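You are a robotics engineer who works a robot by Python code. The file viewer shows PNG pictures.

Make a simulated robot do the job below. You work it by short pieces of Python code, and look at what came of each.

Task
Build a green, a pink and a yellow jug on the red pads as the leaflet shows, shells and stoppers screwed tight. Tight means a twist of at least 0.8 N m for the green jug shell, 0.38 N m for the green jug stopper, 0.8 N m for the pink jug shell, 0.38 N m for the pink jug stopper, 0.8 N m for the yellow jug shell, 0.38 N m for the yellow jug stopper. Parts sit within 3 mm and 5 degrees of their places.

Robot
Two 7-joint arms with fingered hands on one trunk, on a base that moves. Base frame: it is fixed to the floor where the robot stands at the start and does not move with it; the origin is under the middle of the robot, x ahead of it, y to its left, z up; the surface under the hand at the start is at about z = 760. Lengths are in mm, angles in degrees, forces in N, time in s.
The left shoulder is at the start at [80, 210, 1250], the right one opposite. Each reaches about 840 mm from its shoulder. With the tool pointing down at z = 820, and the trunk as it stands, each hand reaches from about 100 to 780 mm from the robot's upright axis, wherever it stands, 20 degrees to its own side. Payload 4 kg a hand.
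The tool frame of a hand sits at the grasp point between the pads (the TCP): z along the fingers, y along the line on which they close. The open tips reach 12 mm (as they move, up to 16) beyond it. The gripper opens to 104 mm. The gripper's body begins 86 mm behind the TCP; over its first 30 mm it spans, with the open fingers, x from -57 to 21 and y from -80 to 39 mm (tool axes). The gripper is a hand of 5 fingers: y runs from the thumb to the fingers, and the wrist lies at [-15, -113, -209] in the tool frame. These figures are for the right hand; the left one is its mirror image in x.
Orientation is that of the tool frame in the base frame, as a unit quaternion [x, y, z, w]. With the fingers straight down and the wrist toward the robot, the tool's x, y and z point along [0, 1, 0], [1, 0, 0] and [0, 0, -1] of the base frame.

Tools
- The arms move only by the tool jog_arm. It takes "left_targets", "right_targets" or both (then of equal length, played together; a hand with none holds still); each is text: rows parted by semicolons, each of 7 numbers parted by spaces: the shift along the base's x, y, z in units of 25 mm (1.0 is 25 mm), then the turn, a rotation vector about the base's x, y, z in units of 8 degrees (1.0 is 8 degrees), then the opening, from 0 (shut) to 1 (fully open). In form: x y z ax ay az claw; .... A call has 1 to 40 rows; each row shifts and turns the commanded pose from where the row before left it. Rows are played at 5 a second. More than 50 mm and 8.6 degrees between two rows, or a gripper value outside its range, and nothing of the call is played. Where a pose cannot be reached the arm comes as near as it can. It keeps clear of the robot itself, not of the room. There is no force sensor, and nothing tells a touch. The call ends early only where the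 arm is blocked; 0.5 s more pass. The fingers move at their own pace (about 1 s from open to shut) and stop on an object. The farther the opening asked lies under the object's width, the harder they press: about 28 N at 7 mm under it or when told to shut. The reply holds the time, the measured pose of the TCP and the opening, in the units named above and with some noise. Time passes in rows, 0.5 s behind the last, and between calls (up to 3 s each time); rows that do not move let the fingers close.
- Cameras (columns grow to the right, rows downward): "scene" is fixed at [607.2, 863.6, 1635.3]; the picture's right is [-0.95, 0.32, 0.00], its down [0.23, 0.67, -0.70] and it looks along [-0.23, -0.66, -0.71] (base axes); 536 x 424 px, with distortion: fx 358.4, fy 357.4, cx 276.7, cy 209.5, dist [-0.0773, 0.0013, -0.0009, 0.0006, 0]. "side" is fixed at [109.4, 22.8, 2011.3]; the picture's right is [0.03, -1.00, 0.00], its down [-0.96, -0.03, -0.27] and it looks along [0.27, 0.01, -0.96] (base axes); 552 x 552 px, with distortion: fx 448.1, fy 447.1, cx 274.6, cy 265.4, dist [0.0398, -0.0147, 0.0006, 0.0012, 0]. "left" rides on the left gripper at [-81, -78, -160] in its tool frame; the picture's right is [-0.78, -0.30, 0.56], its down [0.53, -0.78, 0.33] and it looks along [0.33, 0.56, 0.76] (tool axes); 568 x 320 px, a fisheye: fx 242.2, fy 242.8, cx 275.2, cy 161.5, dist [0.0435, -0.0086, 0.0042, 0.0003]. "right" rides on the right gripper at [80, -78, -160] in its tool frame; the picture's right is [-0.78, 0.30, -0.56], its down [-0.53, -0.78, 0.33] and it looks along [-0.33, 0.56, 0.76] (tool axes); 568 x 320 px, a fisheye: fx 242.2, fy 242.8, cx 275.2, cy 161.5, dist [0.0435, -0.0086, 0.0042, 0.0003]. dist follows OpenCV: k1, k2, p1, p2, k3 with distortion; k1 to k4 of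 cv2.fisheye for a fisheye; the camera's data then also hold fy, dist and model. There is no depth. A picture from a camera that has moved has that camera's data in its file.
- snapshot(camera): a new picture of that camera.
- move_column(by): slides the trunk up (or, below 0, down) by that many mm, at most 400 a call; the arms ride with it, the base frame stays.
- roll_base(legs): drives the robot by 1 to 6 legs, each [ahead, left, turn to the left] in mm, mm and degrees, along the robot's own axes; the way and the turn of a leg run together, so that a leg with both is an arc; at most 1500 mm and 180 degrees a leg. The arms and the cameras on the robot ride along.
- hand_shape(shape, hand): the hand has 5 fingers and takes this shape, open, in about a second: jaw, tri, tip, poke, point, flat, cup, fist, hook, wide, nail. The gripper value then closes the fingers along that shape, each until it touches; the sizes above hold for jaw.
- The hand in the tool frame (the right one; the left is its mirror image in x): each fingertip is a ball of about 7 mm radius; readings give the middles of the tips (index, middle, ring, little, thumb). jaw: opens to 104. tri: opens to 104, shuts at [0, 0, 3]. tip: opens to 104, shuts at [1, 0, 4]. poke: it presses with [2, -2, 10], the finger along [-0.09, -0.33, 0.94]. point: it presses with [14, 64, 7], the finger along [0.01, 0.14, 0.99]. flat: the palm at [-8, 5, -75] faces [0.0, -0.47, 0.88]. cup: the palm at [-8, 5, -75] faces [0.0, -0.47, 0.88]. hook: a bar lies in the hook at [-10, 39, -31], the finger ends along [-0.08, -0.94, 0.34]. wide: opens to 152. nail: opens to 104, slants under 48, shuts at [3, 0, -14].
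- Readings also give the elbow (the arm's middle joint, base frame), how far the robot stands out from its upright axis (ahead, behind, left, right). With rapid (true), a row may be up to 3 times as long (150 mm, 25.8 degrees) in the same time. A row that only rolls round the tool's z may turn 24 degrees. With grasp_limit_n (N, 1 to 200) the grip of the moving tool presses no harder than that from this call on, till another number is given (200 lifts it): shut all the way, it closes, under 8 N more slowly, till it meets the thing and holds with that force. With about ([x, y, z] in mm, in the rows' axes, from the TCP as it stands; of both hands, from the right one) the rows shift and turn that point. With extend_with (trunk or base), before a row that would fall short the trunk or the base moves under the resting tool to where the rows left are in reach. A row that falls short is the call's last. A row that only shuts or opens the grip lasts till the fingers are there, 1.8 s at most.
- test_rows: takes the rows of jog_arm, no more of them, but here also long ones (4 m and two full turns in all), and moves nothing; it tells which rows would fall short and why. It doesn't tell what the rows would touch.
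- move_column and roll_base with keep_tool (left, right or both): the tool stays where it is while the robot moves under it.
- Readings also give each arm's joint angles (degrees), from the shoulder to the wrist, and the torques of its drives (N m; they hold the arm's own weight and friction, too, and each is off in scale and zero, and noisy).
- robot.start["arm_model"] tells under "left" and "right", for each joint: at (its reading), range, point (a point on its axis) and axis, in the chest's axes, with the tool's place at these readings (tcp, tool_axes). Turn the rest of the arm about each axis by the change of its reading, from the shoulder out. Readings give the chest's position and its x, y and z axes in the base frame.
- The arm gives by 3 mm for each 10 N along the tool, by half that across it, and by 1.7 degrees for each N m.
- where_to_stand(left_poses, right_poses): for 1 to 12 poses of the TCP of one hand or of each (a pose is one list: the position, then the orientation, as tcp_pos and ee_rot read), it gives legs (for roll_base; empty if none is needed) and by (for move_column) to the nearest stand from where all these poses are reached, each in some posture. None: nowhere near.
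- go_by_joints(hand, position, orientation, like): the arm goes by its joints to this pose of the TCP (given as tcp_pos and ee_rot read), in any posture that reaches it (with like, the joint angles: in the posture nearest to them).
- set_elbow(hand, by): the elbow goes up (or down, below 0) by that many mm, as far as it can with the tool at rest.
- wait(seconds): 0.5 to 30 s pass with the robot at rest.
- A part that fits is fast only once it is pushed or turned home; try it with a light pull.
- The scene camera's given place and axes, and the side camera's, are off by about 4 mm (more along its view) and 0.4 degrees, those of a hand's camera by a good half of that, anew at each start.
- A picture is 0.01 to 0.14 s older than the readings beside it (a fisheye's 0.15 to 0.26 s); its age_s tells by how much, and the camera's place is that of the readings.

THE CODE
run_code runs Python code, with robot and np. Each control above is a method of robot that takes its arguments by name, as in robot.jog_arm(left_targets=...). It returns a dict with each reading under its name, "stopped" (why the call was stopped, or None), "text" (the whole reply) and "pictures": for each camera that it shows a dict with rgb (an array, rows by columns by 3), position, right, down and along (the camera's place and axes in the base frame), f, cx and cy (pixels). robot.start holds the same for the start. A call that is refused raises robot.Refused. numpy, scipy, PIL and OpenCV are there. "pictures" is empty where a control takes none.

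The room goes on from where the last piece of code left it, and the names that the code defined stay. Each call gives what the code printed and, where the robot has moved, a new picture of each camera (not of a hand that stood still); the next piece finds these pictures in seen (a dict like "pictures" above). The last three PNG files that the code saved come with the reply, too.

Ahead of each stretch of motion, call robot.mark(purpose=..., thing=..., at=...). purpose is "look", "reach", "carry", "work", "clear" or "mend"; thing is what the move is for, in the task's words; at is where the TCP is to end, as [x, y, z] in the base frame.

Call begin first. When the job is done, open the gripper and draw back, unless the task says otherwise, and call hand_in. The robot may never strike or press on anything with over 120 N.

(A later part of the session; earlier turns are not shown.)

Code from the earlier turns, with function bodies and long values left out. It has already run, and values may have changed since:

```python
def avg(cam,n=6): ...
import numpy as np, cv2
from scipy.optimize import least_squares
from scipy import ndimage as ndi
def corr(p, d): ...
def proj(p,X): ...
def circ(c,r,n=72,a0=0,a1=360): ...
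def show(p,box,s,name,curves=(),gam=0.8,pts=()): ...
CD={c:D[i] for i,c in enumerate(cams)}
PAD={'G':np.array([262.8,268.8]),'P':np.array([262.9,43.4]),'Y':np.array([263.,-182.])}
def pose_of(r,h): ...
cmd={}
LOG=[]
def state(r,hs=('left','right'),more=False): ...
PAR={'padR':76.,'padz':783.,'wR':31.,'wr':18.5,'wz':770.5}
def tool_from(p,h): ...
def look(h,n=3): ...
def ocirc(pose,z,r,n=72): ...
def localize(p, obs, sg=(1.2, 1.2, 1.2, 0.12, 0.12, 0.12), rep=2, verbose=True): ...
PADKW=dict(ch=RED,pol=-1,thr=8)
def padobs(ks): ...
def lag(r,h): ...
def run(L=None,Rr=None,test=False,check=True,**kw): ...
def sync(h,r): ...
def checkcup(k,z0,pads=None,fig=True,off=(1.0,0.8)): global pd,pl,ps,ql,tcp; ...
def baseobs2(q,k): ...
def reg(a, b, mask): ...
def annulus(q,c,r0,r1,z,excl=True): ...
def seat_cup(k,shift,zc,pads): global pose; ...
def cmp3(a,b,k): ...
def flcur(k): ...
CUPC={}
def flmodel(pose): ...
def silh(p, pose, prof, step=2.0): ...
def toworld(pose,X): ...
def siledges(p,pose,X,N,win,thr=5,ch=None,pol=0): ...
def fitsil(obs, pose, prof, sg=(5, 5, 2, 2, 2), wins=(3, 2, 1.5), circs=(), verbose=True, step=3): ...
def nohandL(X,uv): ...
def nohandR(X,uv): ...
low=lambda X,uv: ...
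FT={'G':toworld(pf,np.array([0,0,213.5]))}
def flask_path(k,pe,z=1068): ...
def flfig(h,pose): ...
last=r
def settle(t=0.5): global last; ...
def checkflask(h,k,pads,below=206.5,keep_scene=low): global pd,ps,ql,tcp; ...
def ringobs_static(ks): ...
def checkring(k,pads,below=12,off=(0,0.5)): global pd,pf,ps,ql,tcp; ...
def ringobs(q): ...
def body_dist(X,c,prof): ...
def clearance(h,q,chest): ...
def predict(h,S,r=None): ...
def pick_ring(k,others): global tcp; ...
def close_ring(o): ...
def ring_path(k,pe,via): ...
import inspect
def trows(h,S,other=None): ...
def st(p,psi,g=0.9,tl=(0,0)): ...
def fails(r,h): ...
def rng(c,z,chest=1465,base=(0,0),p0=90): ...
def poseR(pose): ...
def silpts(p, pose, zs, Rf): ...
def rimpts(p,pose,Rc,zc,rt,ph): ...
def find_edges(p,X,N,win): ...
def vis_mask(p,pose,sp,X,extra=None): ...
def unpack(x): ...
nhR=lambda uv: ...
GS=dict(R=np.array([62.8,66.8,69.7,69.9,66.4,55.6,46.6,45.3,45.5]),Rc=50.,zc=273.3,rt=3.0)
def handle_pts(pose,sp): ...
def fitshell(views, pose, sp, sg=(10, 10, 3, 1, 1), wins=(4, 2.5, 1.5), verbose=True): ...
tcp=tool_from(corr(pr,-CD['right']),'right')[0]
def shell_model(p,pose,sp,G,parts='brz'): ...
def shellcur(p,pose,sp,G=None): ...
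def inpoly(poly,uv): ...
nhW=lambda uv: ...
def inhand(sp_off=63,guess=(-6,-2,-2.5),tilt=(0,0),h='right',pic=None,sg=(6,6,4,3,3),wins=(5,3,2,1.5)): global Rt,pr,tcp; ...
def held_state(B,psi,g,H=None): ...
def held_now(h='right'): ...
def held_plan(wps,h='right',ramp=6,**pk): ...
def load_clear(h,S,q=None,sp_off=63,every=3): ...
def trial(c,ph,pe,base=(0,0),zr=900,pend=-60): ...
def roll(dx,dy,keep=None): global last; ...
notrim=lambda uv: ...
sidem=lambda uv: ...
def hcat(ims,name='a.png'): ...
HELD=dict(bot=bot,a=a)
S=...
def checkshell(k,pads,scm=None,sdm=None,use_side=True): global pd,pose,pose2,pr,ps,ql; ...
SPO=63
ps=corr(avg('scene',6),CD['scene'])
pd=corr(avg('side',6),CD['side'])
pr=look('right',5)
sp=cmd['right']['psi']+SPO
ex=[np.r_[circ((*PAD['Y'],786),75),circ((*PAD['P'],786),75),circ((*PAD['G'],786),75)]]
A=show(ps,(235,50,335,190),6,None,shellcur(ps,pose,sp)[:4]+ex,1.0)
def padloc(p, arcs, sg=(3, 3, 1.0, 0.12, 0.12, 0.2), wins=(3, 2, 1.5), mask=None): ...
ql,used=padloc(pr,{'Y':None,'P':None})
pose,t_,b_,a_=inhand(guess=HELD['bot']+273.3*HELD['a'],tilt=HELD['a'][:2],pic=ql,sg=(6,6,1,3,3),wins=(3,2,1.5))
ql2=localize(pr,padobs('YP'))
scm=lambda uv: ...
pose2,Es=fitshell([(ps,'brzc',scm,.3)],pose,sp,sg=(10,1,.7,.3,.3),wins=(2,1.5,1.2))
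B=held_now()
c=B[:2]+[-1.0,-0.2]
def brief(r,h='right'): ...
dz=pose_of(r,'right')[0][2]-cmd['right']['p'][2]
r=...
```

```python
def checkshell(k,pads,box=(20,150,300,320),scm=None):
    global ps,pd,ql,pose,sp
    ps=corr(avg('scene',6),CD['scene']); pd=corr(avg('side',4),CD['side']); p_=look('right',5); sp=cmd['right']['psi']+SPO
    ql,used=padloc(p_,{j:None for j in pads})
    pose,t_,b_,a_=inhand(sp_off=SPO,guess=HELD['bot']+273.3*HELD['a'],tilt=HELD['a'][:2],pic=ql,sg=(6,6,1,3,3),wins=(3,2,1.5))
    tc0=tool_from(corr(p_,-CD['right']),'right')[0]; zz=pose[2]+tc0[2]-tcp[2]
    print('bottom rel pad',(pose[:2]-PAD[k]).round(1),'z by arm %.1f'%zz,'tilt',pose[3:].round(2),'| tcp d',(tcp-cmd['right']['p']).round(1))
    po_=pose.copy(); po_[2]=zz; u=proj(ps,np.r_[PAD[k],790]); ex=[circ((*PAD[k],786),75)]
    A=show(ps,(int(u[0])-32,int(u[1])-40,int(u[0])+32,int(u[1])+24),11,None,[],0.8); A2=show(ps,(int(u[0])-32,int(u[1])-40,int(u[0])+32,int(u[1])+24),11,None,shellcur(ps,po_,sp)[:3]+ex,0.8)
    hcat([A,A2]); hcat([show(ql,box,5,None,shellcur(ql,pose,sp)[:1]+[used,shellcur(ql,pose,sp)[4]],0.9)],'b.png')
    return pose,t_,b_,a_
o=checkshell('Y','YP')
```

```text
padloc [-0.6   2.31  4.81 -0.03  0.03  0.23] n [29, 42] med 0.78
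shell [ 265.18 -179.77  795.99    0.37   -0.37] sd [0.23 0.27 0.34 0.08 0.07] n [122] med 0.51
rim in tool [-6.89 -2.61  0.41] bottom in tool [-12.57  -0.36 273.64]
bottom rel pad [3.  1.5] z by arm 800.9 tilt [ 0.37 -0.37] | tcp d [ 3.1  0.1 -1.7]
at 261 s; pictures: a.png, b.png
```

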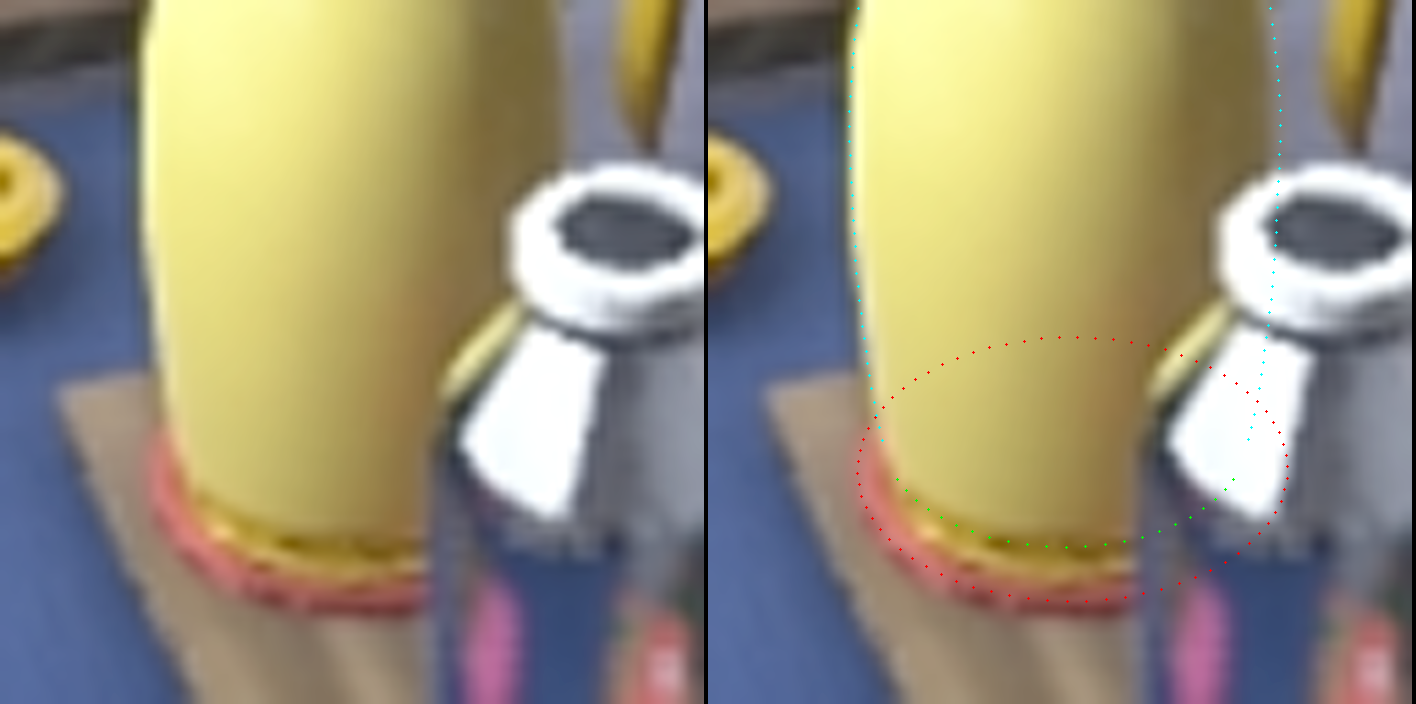

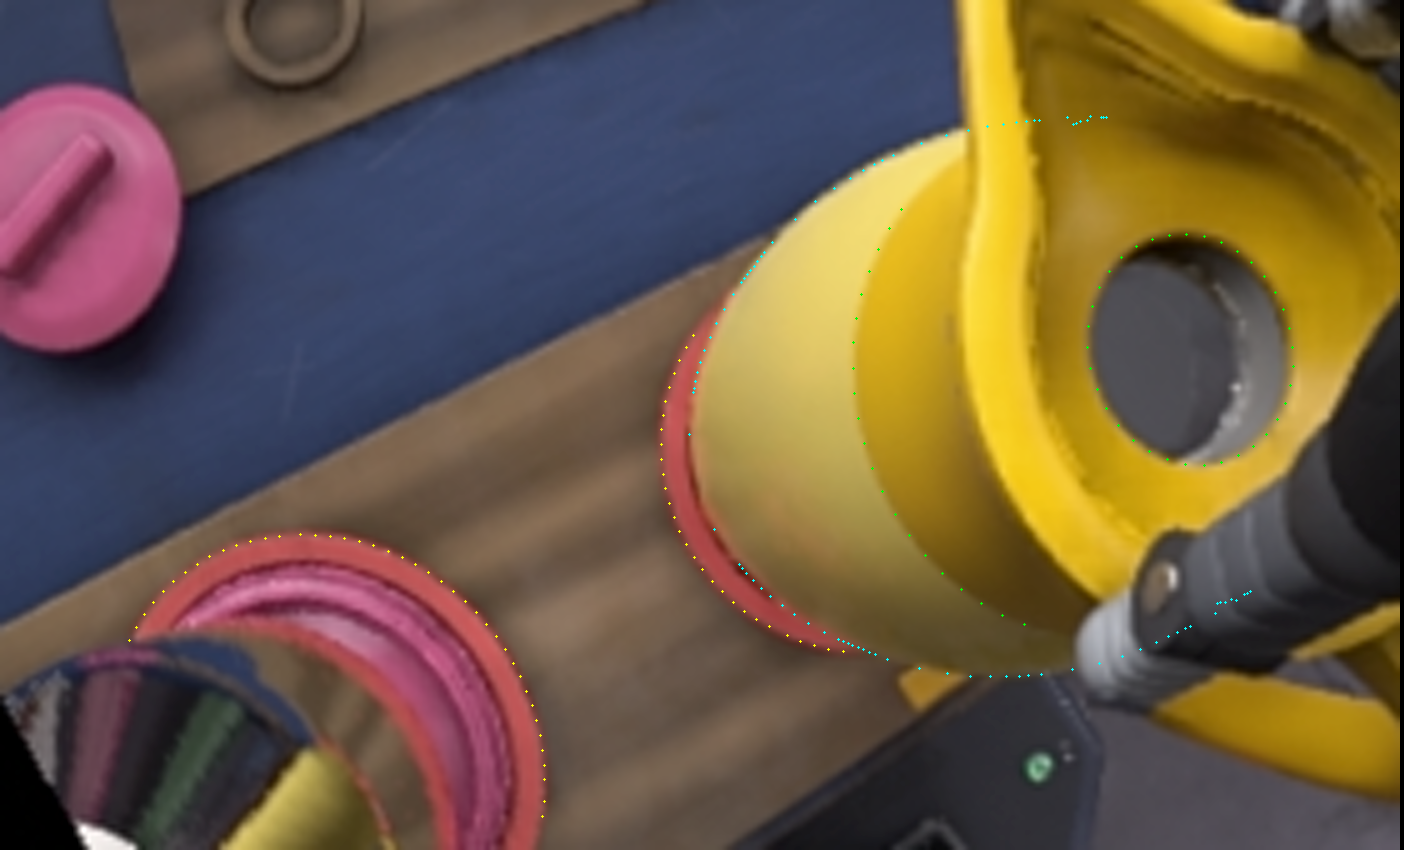

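```python
print(CUPC,FT,PAD)
po_=pose.copy()
cur=[ocirc(pose,244.8,21.2),circ((264.2,-181.9,1031.5-4.9),19.5),circ((264.2,-181.9,1028.5-4.9),19)]
hcat([show(ql,(225,185,295,255),12,None,cur,0.5),show(ql,(225,185,295,255),12,None,[],0.4)])
for j in LOG[-4:]: print(j[0],j[2]['right_joint torques'],j[2]['right_tcp_pos'])
```

```text
{'G': array([263.52, 270.23, 821.8 ]), 'P': array([263.73,  44.34, 822.58]), 'Y': array([ 263.62, -180.62,  822.57])} {'G': array([ 262.39,  268.8 , 1028.83]), 'P': array([ 263.25,   44.87, 1029.11]), 'Y': array([ 263.9 , -182.64, 1029.03])} {'G': array([262.24, 269.27]), 'P': array([262.12,  43.97]), 'Y': array([ 262.23, -181.29])}
240.0 [0.04, 16.94, 1.51, -0.64, -0.57, 0.15, -0.14] [754.6, -176.1, 1031.7]
251.2 [0.02, 9.51, 4.17, -0.83, 1.12, -0.15, -0.03] [259.0, -88.2, 1328.2]
258.7 [-0.28, 10.13, 2.71, 1.47, 0.25, -1.1, -0.08] [270.7, -180.2, 1100.7]
261.1 [0.16, 8.4, 1.57, 2.23, 0.48, 0.27, -0.17] [271.3, -179.2, 1075.0]
at 261 s; pictures: a.png
```

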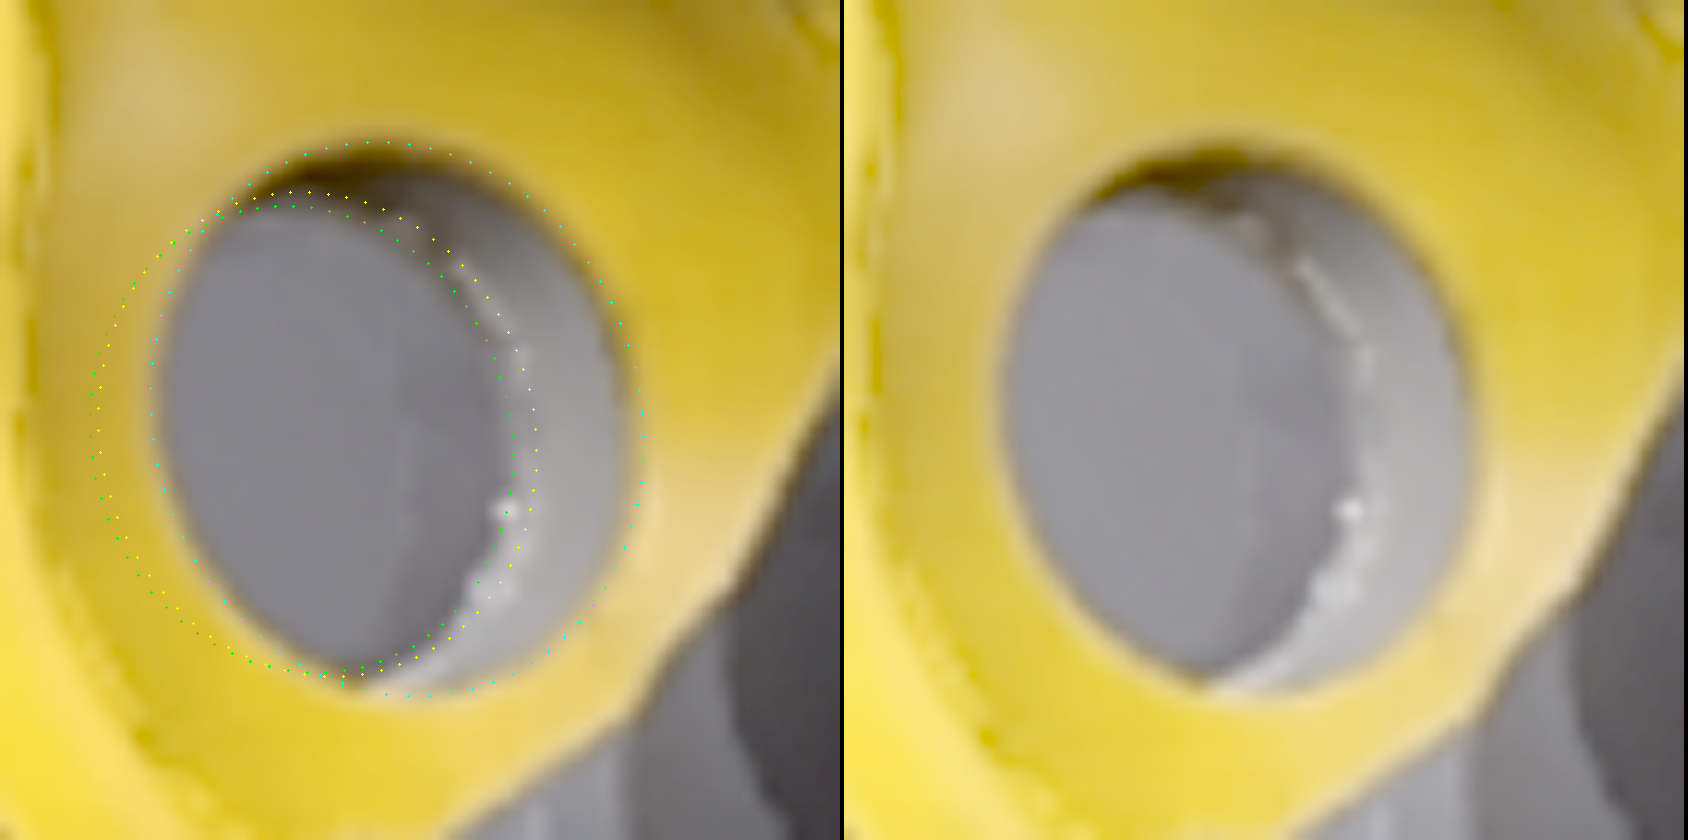

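```python
B=held_now(); c=B[:2]+[-1.0,-0.6]
robot.mark(purpose='work',thing='yellow jug shell',at=[262.,-181.,1061.])
S=held_plan([((c[0],c[1],795.5),303-90)],w=7.5,ramp=3,ease=1.5)
r=run(None,S,quiet=True); brief(r)
o=checkshell('Y','YP',box=(100,120,330,320))
```

```text
["right joints allow a turn about the tool's z of: [110.0, -110.0]"]
t 264.3 Bz 795.5 psi 213.0 dpos [2.2 2.4 3.2] lag [ 0.12 -0.14 -0.07] w 98.6 tq [0.62, 9.13, 1.73, 1.12, 0.47, -0.68, 0.14] thumb [-0.1, -59.5, 1.8] idx [5.5, 52.3, 4.8]
padloc [-10.76   3.07   8.56   0.71  -0.09  -1.36] n [30, 10] med 0.61
shell [ 262.66 -181.29  785.92    0.7     0.15] sd [0.21 0.21 0.35 0.06 0.07] n [125] med 0.60
rim in tool [-7.59 -3.77  0.88] bottom in tool [-15.04  -2.27 274.07]
bottom rel pad [ 0.4 -0. ] z by arm 798.6 tilt [0.7  0.15] | tcp d [ 3.9 -3.2 -9.9]
at 264 s; pictures: scene, right, side, a.png, b.png
```

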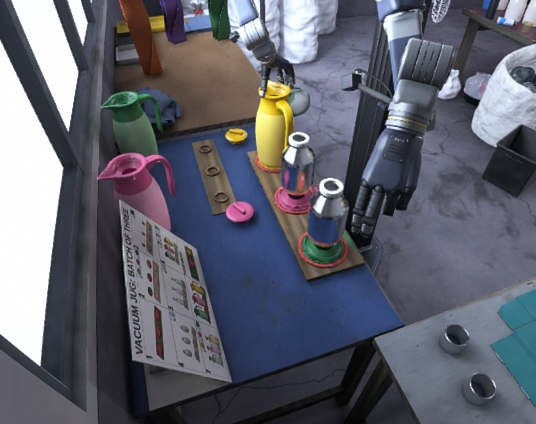

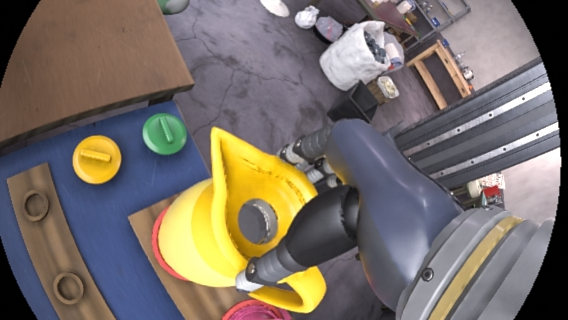

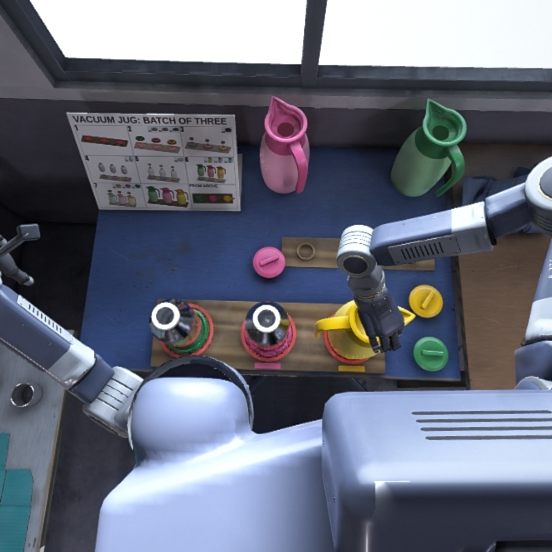

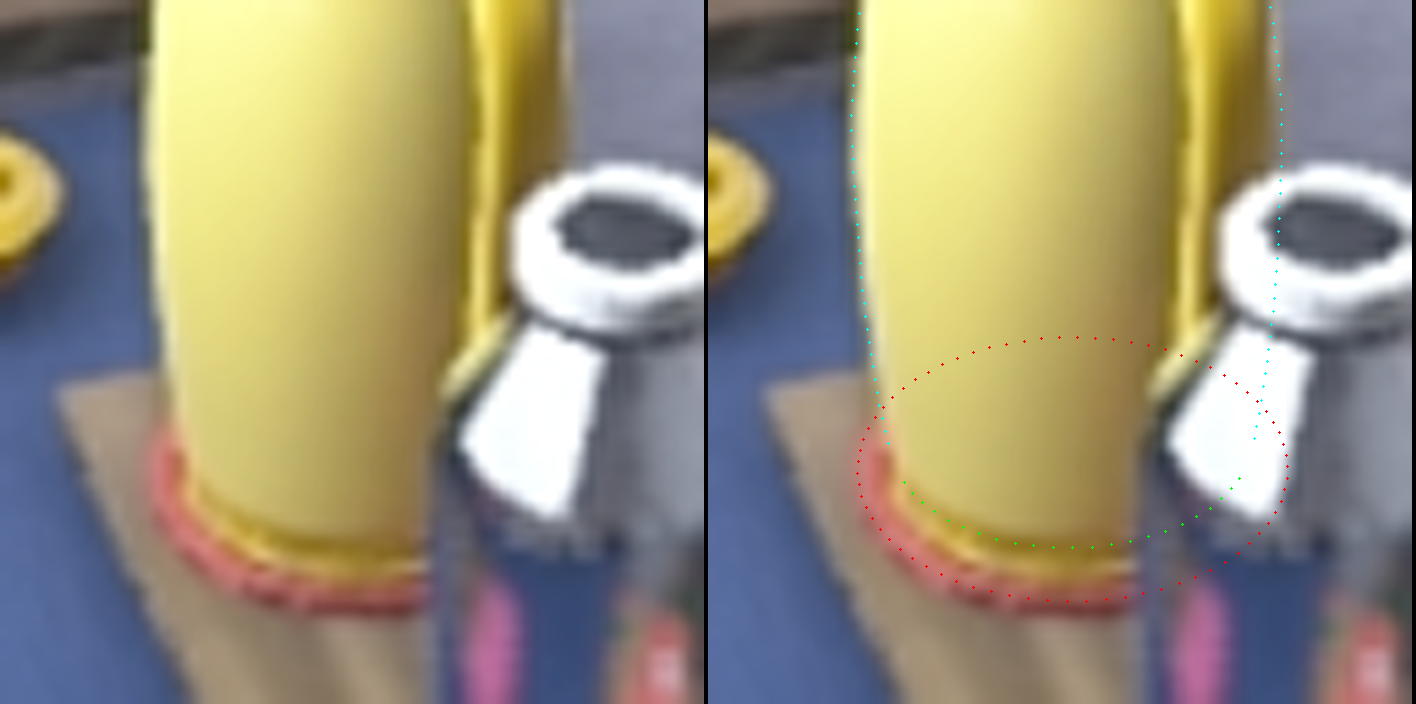

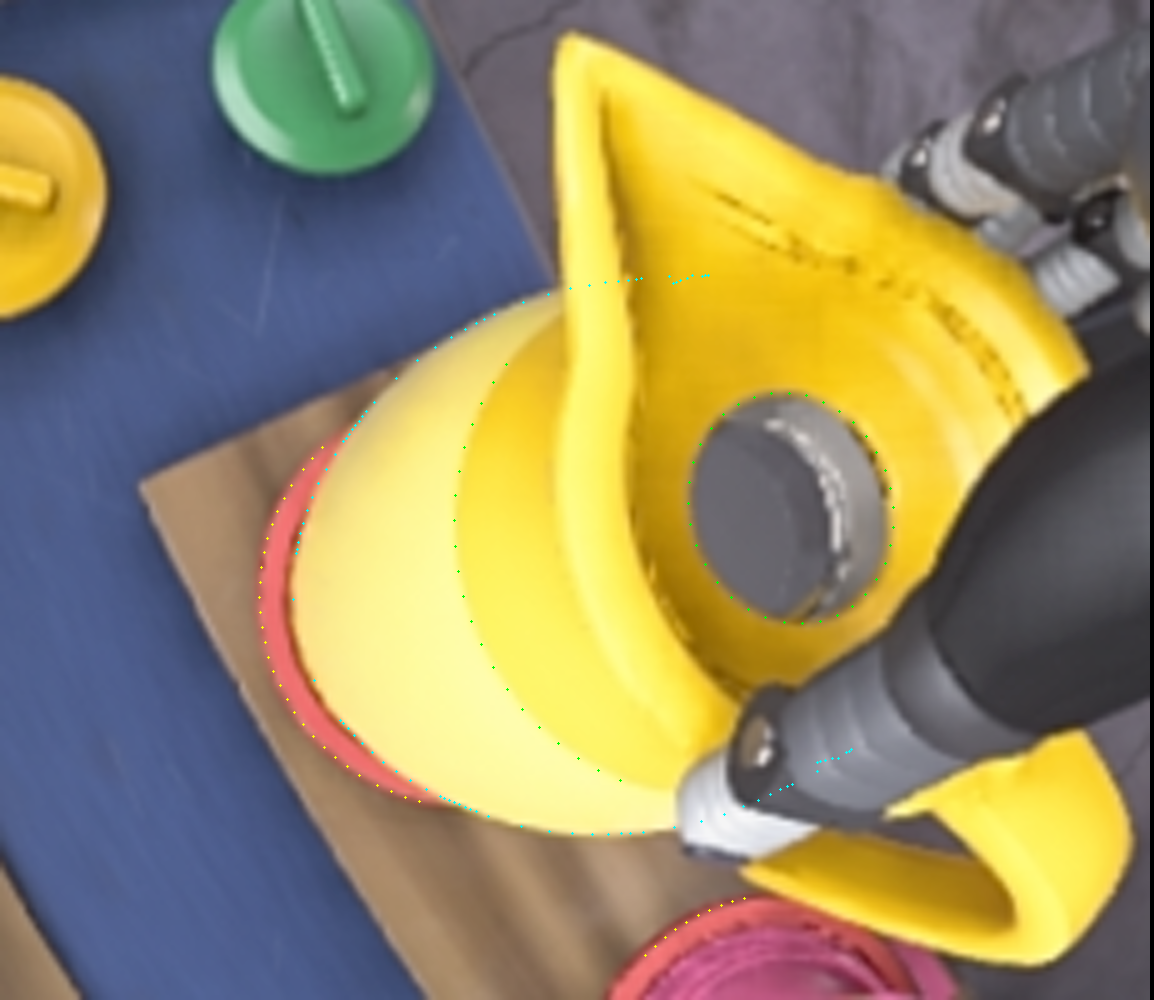

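```python
S=held_plan([((c[0],c[1]-0.5,791.8),53)],w=8.2,ramp=3,ease=1.5)
r=run(None,S,quiet=True); brief(r); state(r,['right'],more=True)
o=checkshell('Y','Y',box=(100,120,330,320))
```

```text
["right joints allow a turn about the tool's z of: [10.0, -40.0]"]
t 269.1 Bz 791.8 psi 53.0 dpos [2.7 2.5 5.5] lag [0.29 0.19 0.27] w 99.2 tq [0.82, 5.92, -0.6, 2.69, 0.41, -0.49, 0.08] thumb [0.1, -59.7, 2.7] idx [5.2, 53.0, 4.8]
right t 269.1 pos [ 257.7 -173.7 1071.9] cmd [ 254.96 -176.23 1066.37] dpos [2.74 2.53 5.53] psi 53.0 drot [0.29 0.19 0.27] w 99.2 elb [116.1, -567.4, 1299.0]
   tips [[5.2, 53.0, 4.8], [-12.5, 50.8, 5.1], [-28.0, 49.4, 1.1], [-43.0, 47.0, -14.7], [0.1, -59.7, 2.7]] 
   q [79.0, 55.2, -139.4, 129.4, 20.5, -47.9, 23.2] tq [0.82, 5.92, -0.6, 2.69, 0.41, -0.49, 0.08] chest [2.1, -100.2, 1459.3]
padloc [-1.98  3.45  0.59 -0.01 -0.    0.  ] n [28] med 0.38
shell [ 262.4  -181.54  795.78    0.18   -0.35] sd [0.2  0.22 0.45 0.06 0.07] n [119] med 0.45
rim in tool [-7.58 -3.01  0.12] bottom in tool [-16.97  -0.1  273.24]
bottom rel pad [ 0.2 -0.3] z by arm 798.5 tilt [ 0.18 -0.35] | tcp d [1.5 0.8 3. ]
at 269 s; pictures: scene, right, side, a.png, b.png
```

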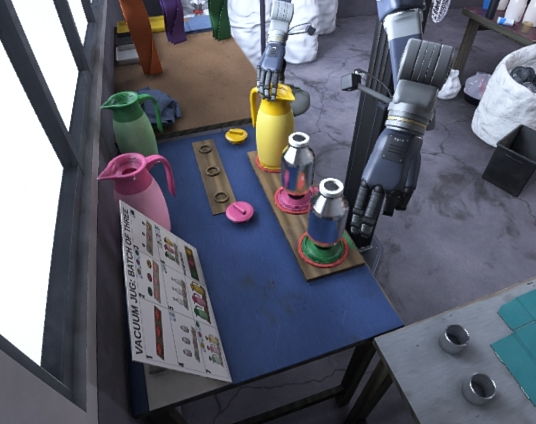

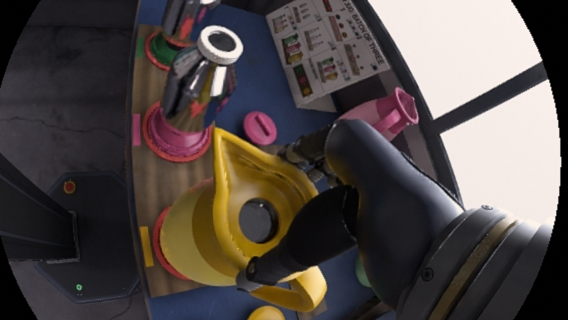

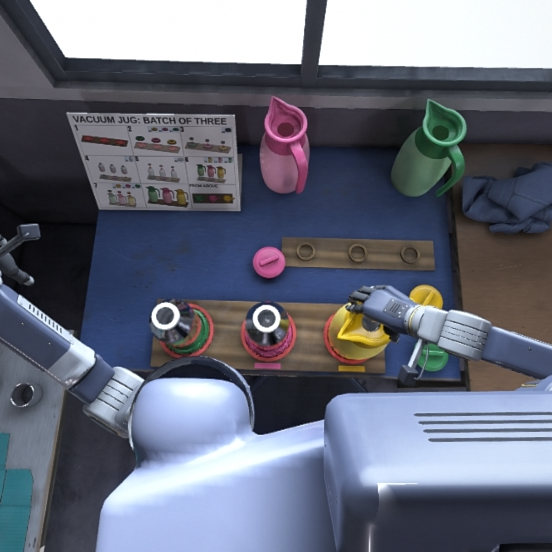

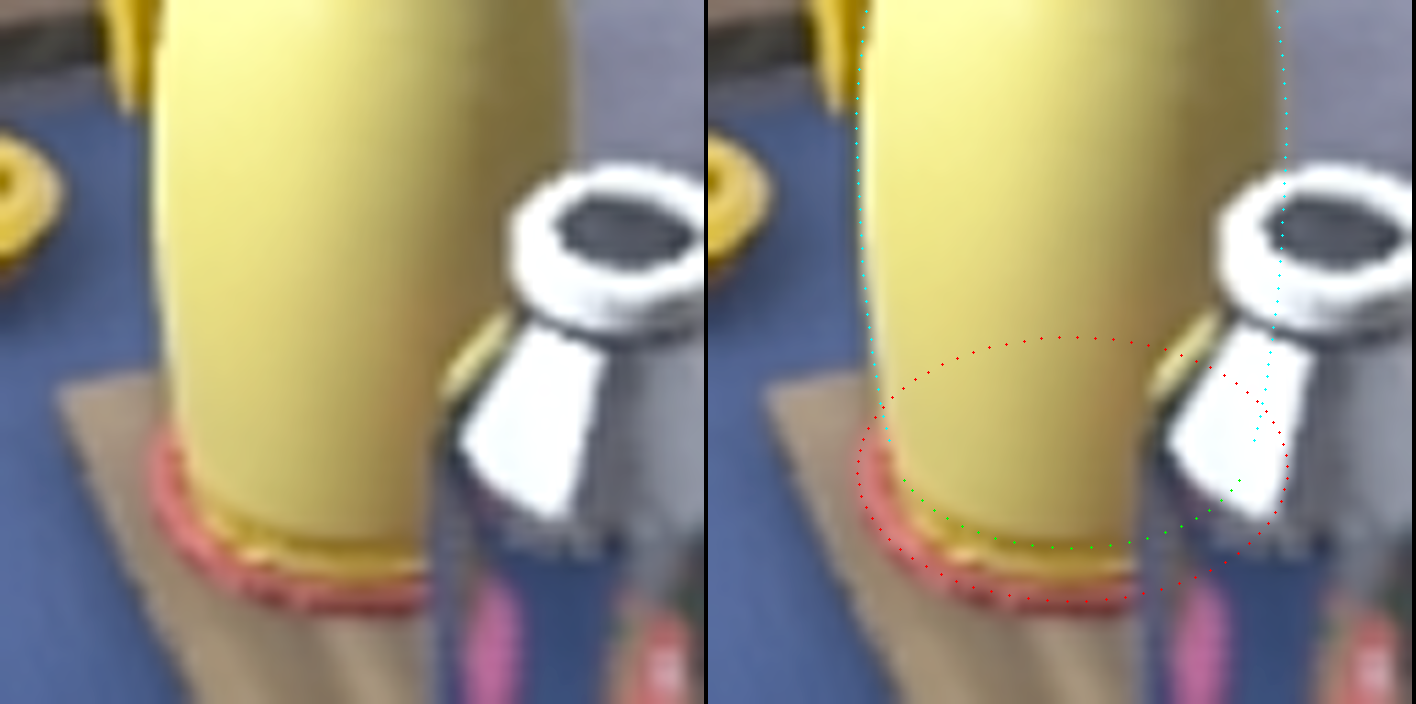

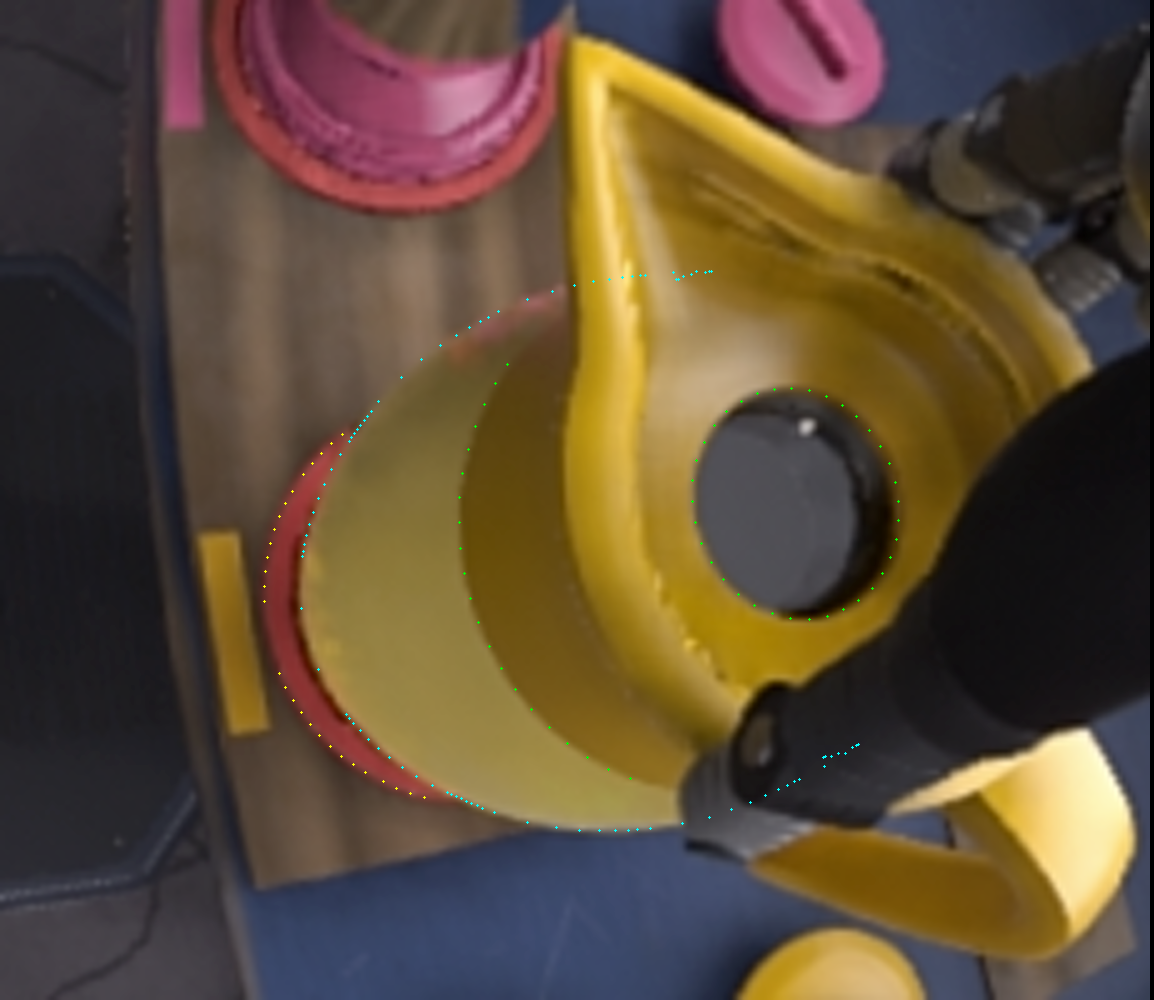

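```python
def vprof(p,k,zs,R,ang=(-35,36),ch=(1,1,1)):
    # brightness along the jug's near side against height
    c=PAD[k]; ca=np.degrees(np.arctan2(*(p['position'][:2]-c)[::-1])); ph=np.radians(ca+np.arange(ang[0],ang[1],3.))
    out=[]
    for z in zs:
        uv=proj(p,np.c_[c[0]+R*np.cos(ph),c[1]+R*np.sin(ph),z+0*ph]); out.append([ndi.map_coordinates(p['f32'][...,j],[uv[:,1],uv[:,0]],order=3).mean() for j in range(3)])
    return np.array(out)
def heights(p,k,ang=(-40,10)):
    zs=np.arange(985,1035,.25); v=vprof(p,k,zs,54.5,ang); g=np.linalg.norm(np.gradient(v,axis=0),axis=1); i=g.argmax(); w=np.clip(g-g[i]*.5,0,None)*(abs(zs-zs[i])<8); zc=(w*zs).sum()/w.sum()
    zs=np.arange(785,815,.25); v=vprof(p,k,zs,62.8,ang); g=np.gradient(v[:,2]); i=g.argmax(); w=np.clip(g-g[i]*.5,0,None)*(abs(zs-zs[i])<8); zb=(w*zs).sum()/w.sum()
    return round(zc-GS['zcol'],2),round(zb,2)
psA=corr(avg('scene',12),CD['scene']); pdA=corr(avg('side',8),CD['side']); print('before',heights(psA,'Y'))
S=held_plan([((c[0],c[1]-0.5,791.8),-25)],w=7,ramp=3,ease=1.5)
print(fails(trows('right',S),'right'))
for pe in (-20,-10,0,10,20): print(pe,fails(trows('right',held_plan([((c[0],c[1]-0.5,791.8),pe)],w=7,ramp=3,ease=1.5)),'right'))
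```

```text
before (np.float64(798.01), np.float64(802.73))
([], '')
-20 ([], '')
-10 ([], '')
0 ([], '')
10 ([], '')
20 ([], '')
at 269 s; pictures: scene, side
```

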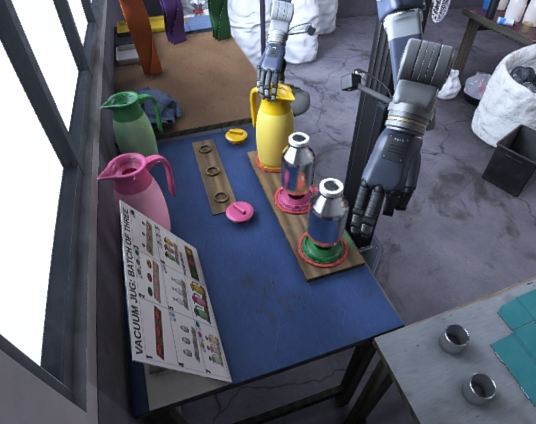

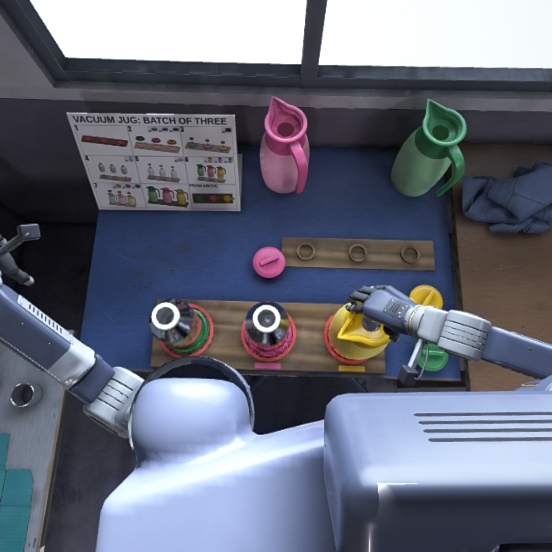

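```python
for pe in (27,1,-25):
    r=run(None,held_plan([((c[0],c[1]-0.5,791.8),pe)],w=7.5,ramp=3,ease=.5),quiet=True); brief(r)
    if lag(r,'right')[2]>1.1: break
psB=corr(avg('scene',12),CD['scene']); print('after',heights(psB,'Y'),'before',heights(psA,'Y'))
o=checkshell('Y','Y',box=(100,120,330,320))
hcat([show(q_,(243,130,297,180),15,None,[],0.8) for q_ in (psA,psB)])
```

```text
["right joints allow a turn about the tool's z of: [60.0, -60.0]"]
t 270.4 Bz 791.8 psi 27.0 dpos [3.7 2.8 5.5] lag [0.13 0.02 0.48] w 99.1 tq [-0.21, 5.68, -0.3, 2.57, 0.92, -0.58, -0.03] thumb [-0.9, -60.0, 2.1] idx [5.2, 53.0, 4.8]
["right joints allow a turn about the tool's z of: [30.0, -360.0]"]
t 271.7 Bz 791.8 psi 1.0 dpos [3.9 1.6 6. ] lag [-0.03  0.15  0.46] w 99.1 tq [0.12, 3.11, -0.09, 3.31, 0.8, -0.41, -0.08] thumb [0.2, -58.9, 2.4] idx [5.7, 53.2, 4.4]
["right joints allow a turn about the tool's z of: [10.0, -110.0]"]
t 272.8 Bz 791.8 psi -25.0 dpos [3.2 1.3 4.6] lag [0.1  0.15 0.51] w 98.7 tq [0.61, 1.58, -0.01, 2.54, 0.76, -0.68, -0.09] thumb [0.7, -58.2, 2.2] idx [5.7, 53.2, 4.4]
after (np.float64(796.16), np.float64(801.68)) before (np.float64(798.01), np.float64(802.73))
padloc [-3.42  1.05  1.17  0.02  0.    0.03] n [30] med 0.52
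shell [ 262.53 -179.59  793.66    0.28   -0.07] sd [0.23 0.3  0.32 0.09 0.07] n [124] med 0.67
rim in tool [-7.18 -2.81  1.08] bottom in tool [-12.83   0.29 274.3 ]
bottom rel pad [0.3 1.7] z by arm 796.7 tilt [ 0.28 -0.07] | tcp d [3.2 1.8 1.8]
at 273 s; pictures: scene, right, side, b.png, a.png
```

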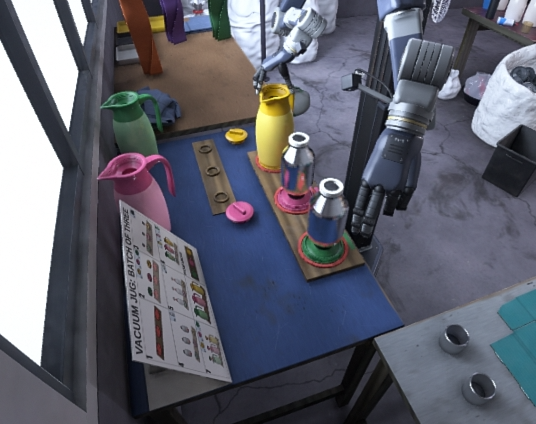

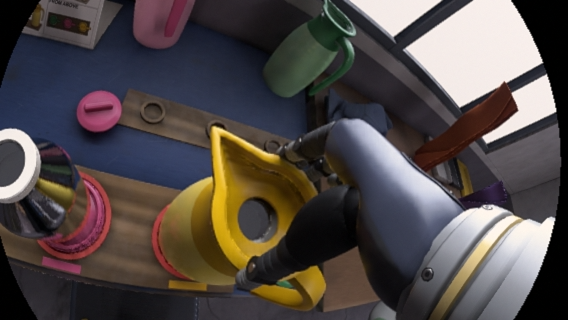

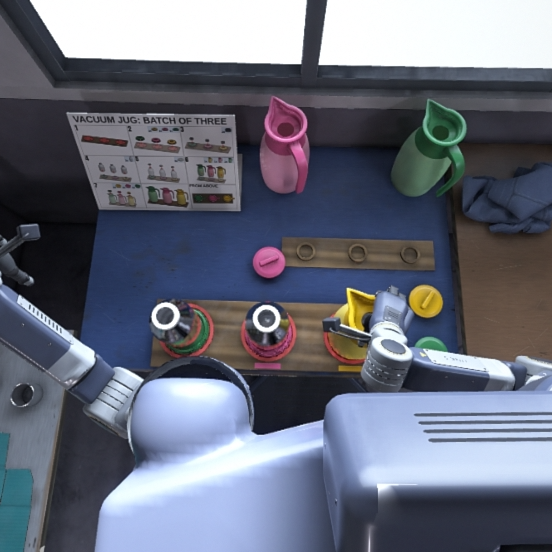

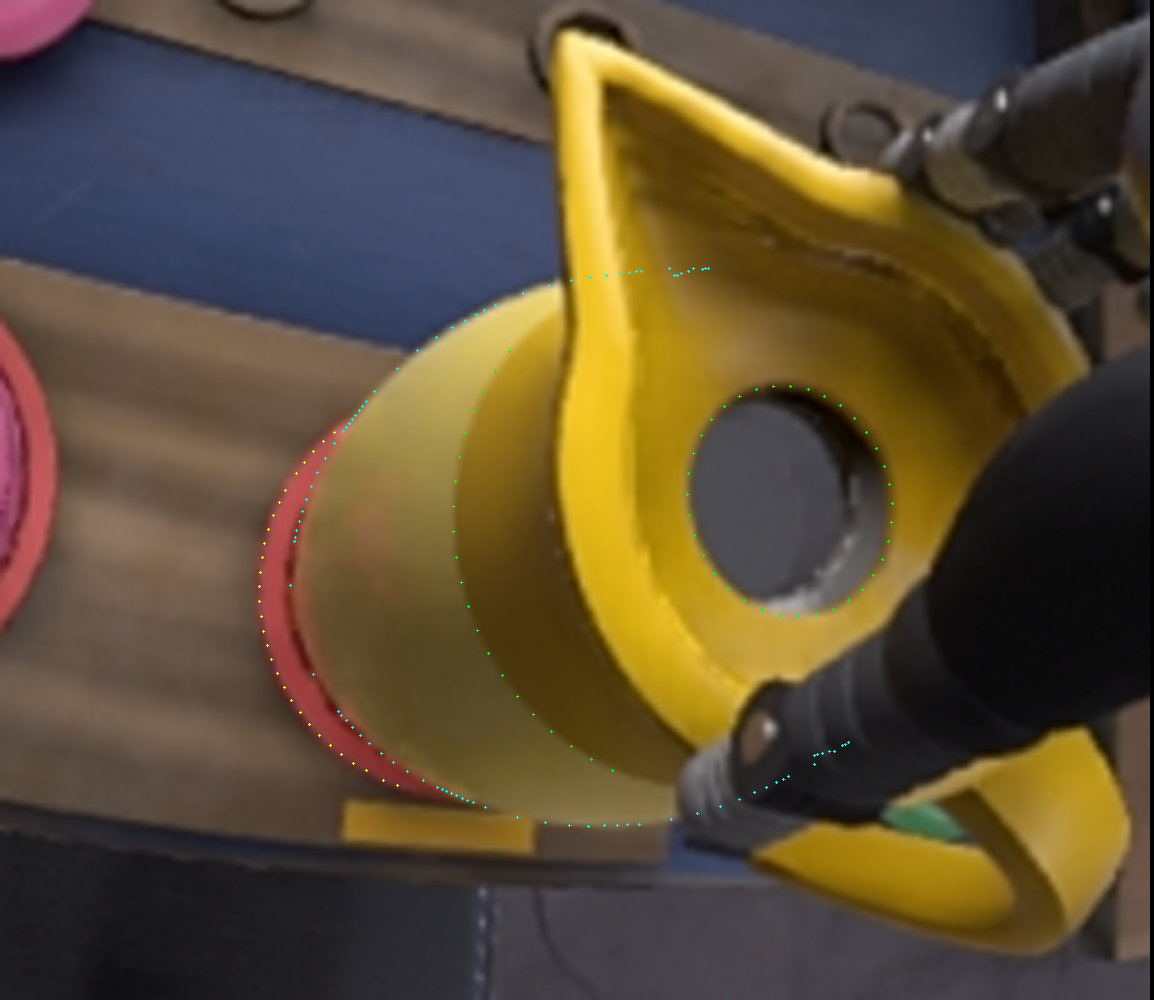

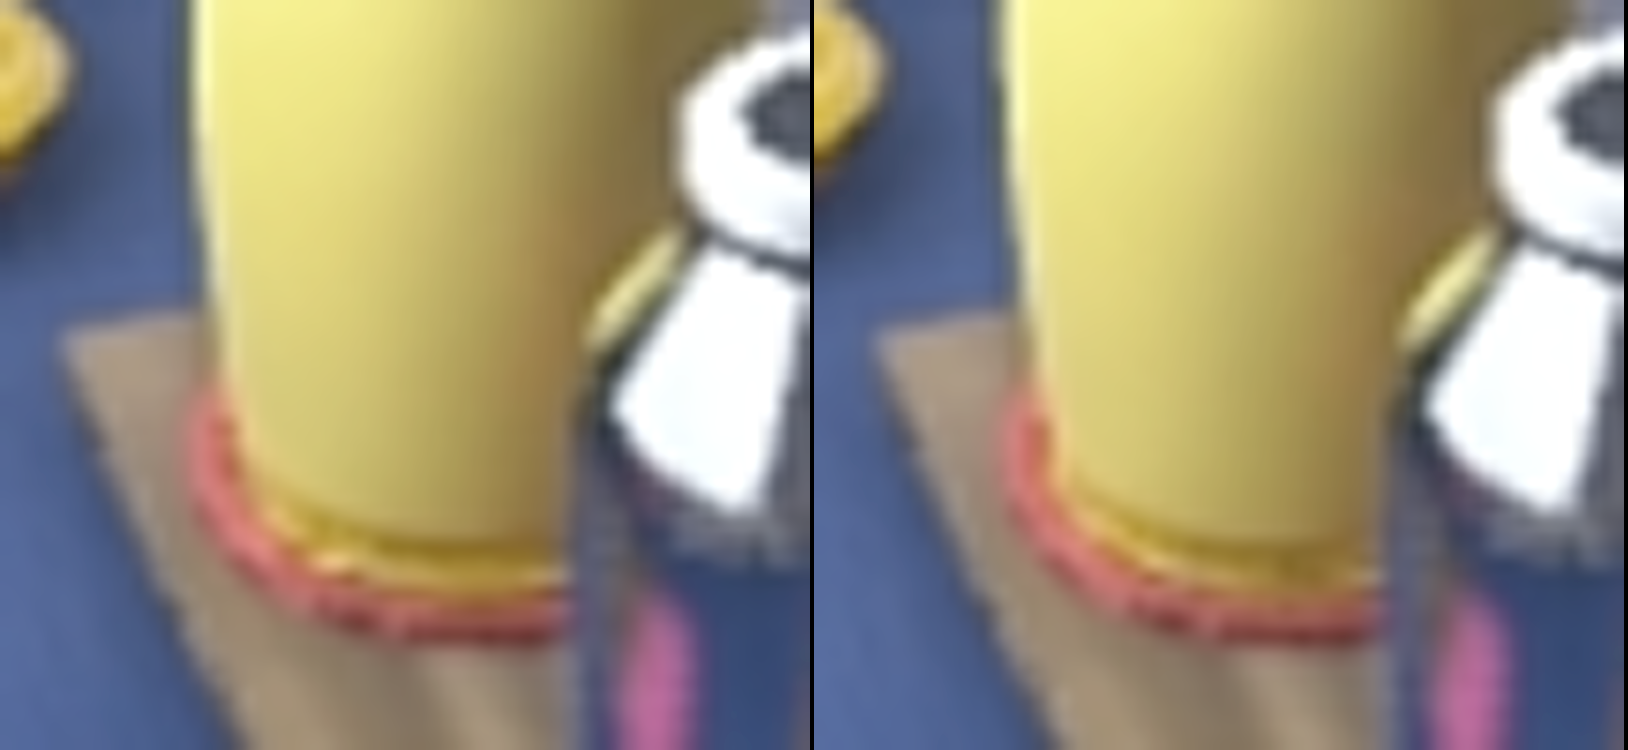

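```python
qB=ql
r=run(None,held_plan([((c[0],c[1]-0.5,800.5),)],v=3,ramp=3,ease=.5),quiet=True); brief(r); r=settle(); brief(r)
psC=corr(avg('scene',12),CD['scene']); print('pulled',heights(psC,'Y'),'before',heights(psB,'Y'))
prC=look('right',5)
hcat([show(q_,(243,130,297,180),15,None,[],0.8) for q_ in (psB,psC)])
hcat([show(q_,(145,185,290,290),6,None,[],0.6) for q_ in (qB,prC)],'b.png')
```

```text
["right joints allow a turn about the tool's z of: [10.0, -360.0]"]
t 274.1 Bz 800.5 psi -25.0 dpos [2.6 0.3 0.1] lag [-0.15  0.54  0.51] w 99.1 tq [-0.1, 0.79, 1.77, 6.15, -1.42, -0.15, -0.02] thumb [1.7, -59.1, 2.3] idx [5.1, 52.9, 4.5]
t 274.8 Bz 800.5 psi -25.0 dpos [2.7 0.5 0.2] lag [-0.12  0.29  0.25] w 100.7 tq [0.08, 1.3, 1.31, 6.2, -1.41, -0.06, 0.04] thumb [1.4, -58.6, 1.7] idx [5.1, 52.9, 4.5]
pulled (np.float64(799.61), np.float64(804.33)) before (np.float64(796.16), np.float64(801.68))
at 275 s; pictures: scene, right, side, a.png, b.png
```

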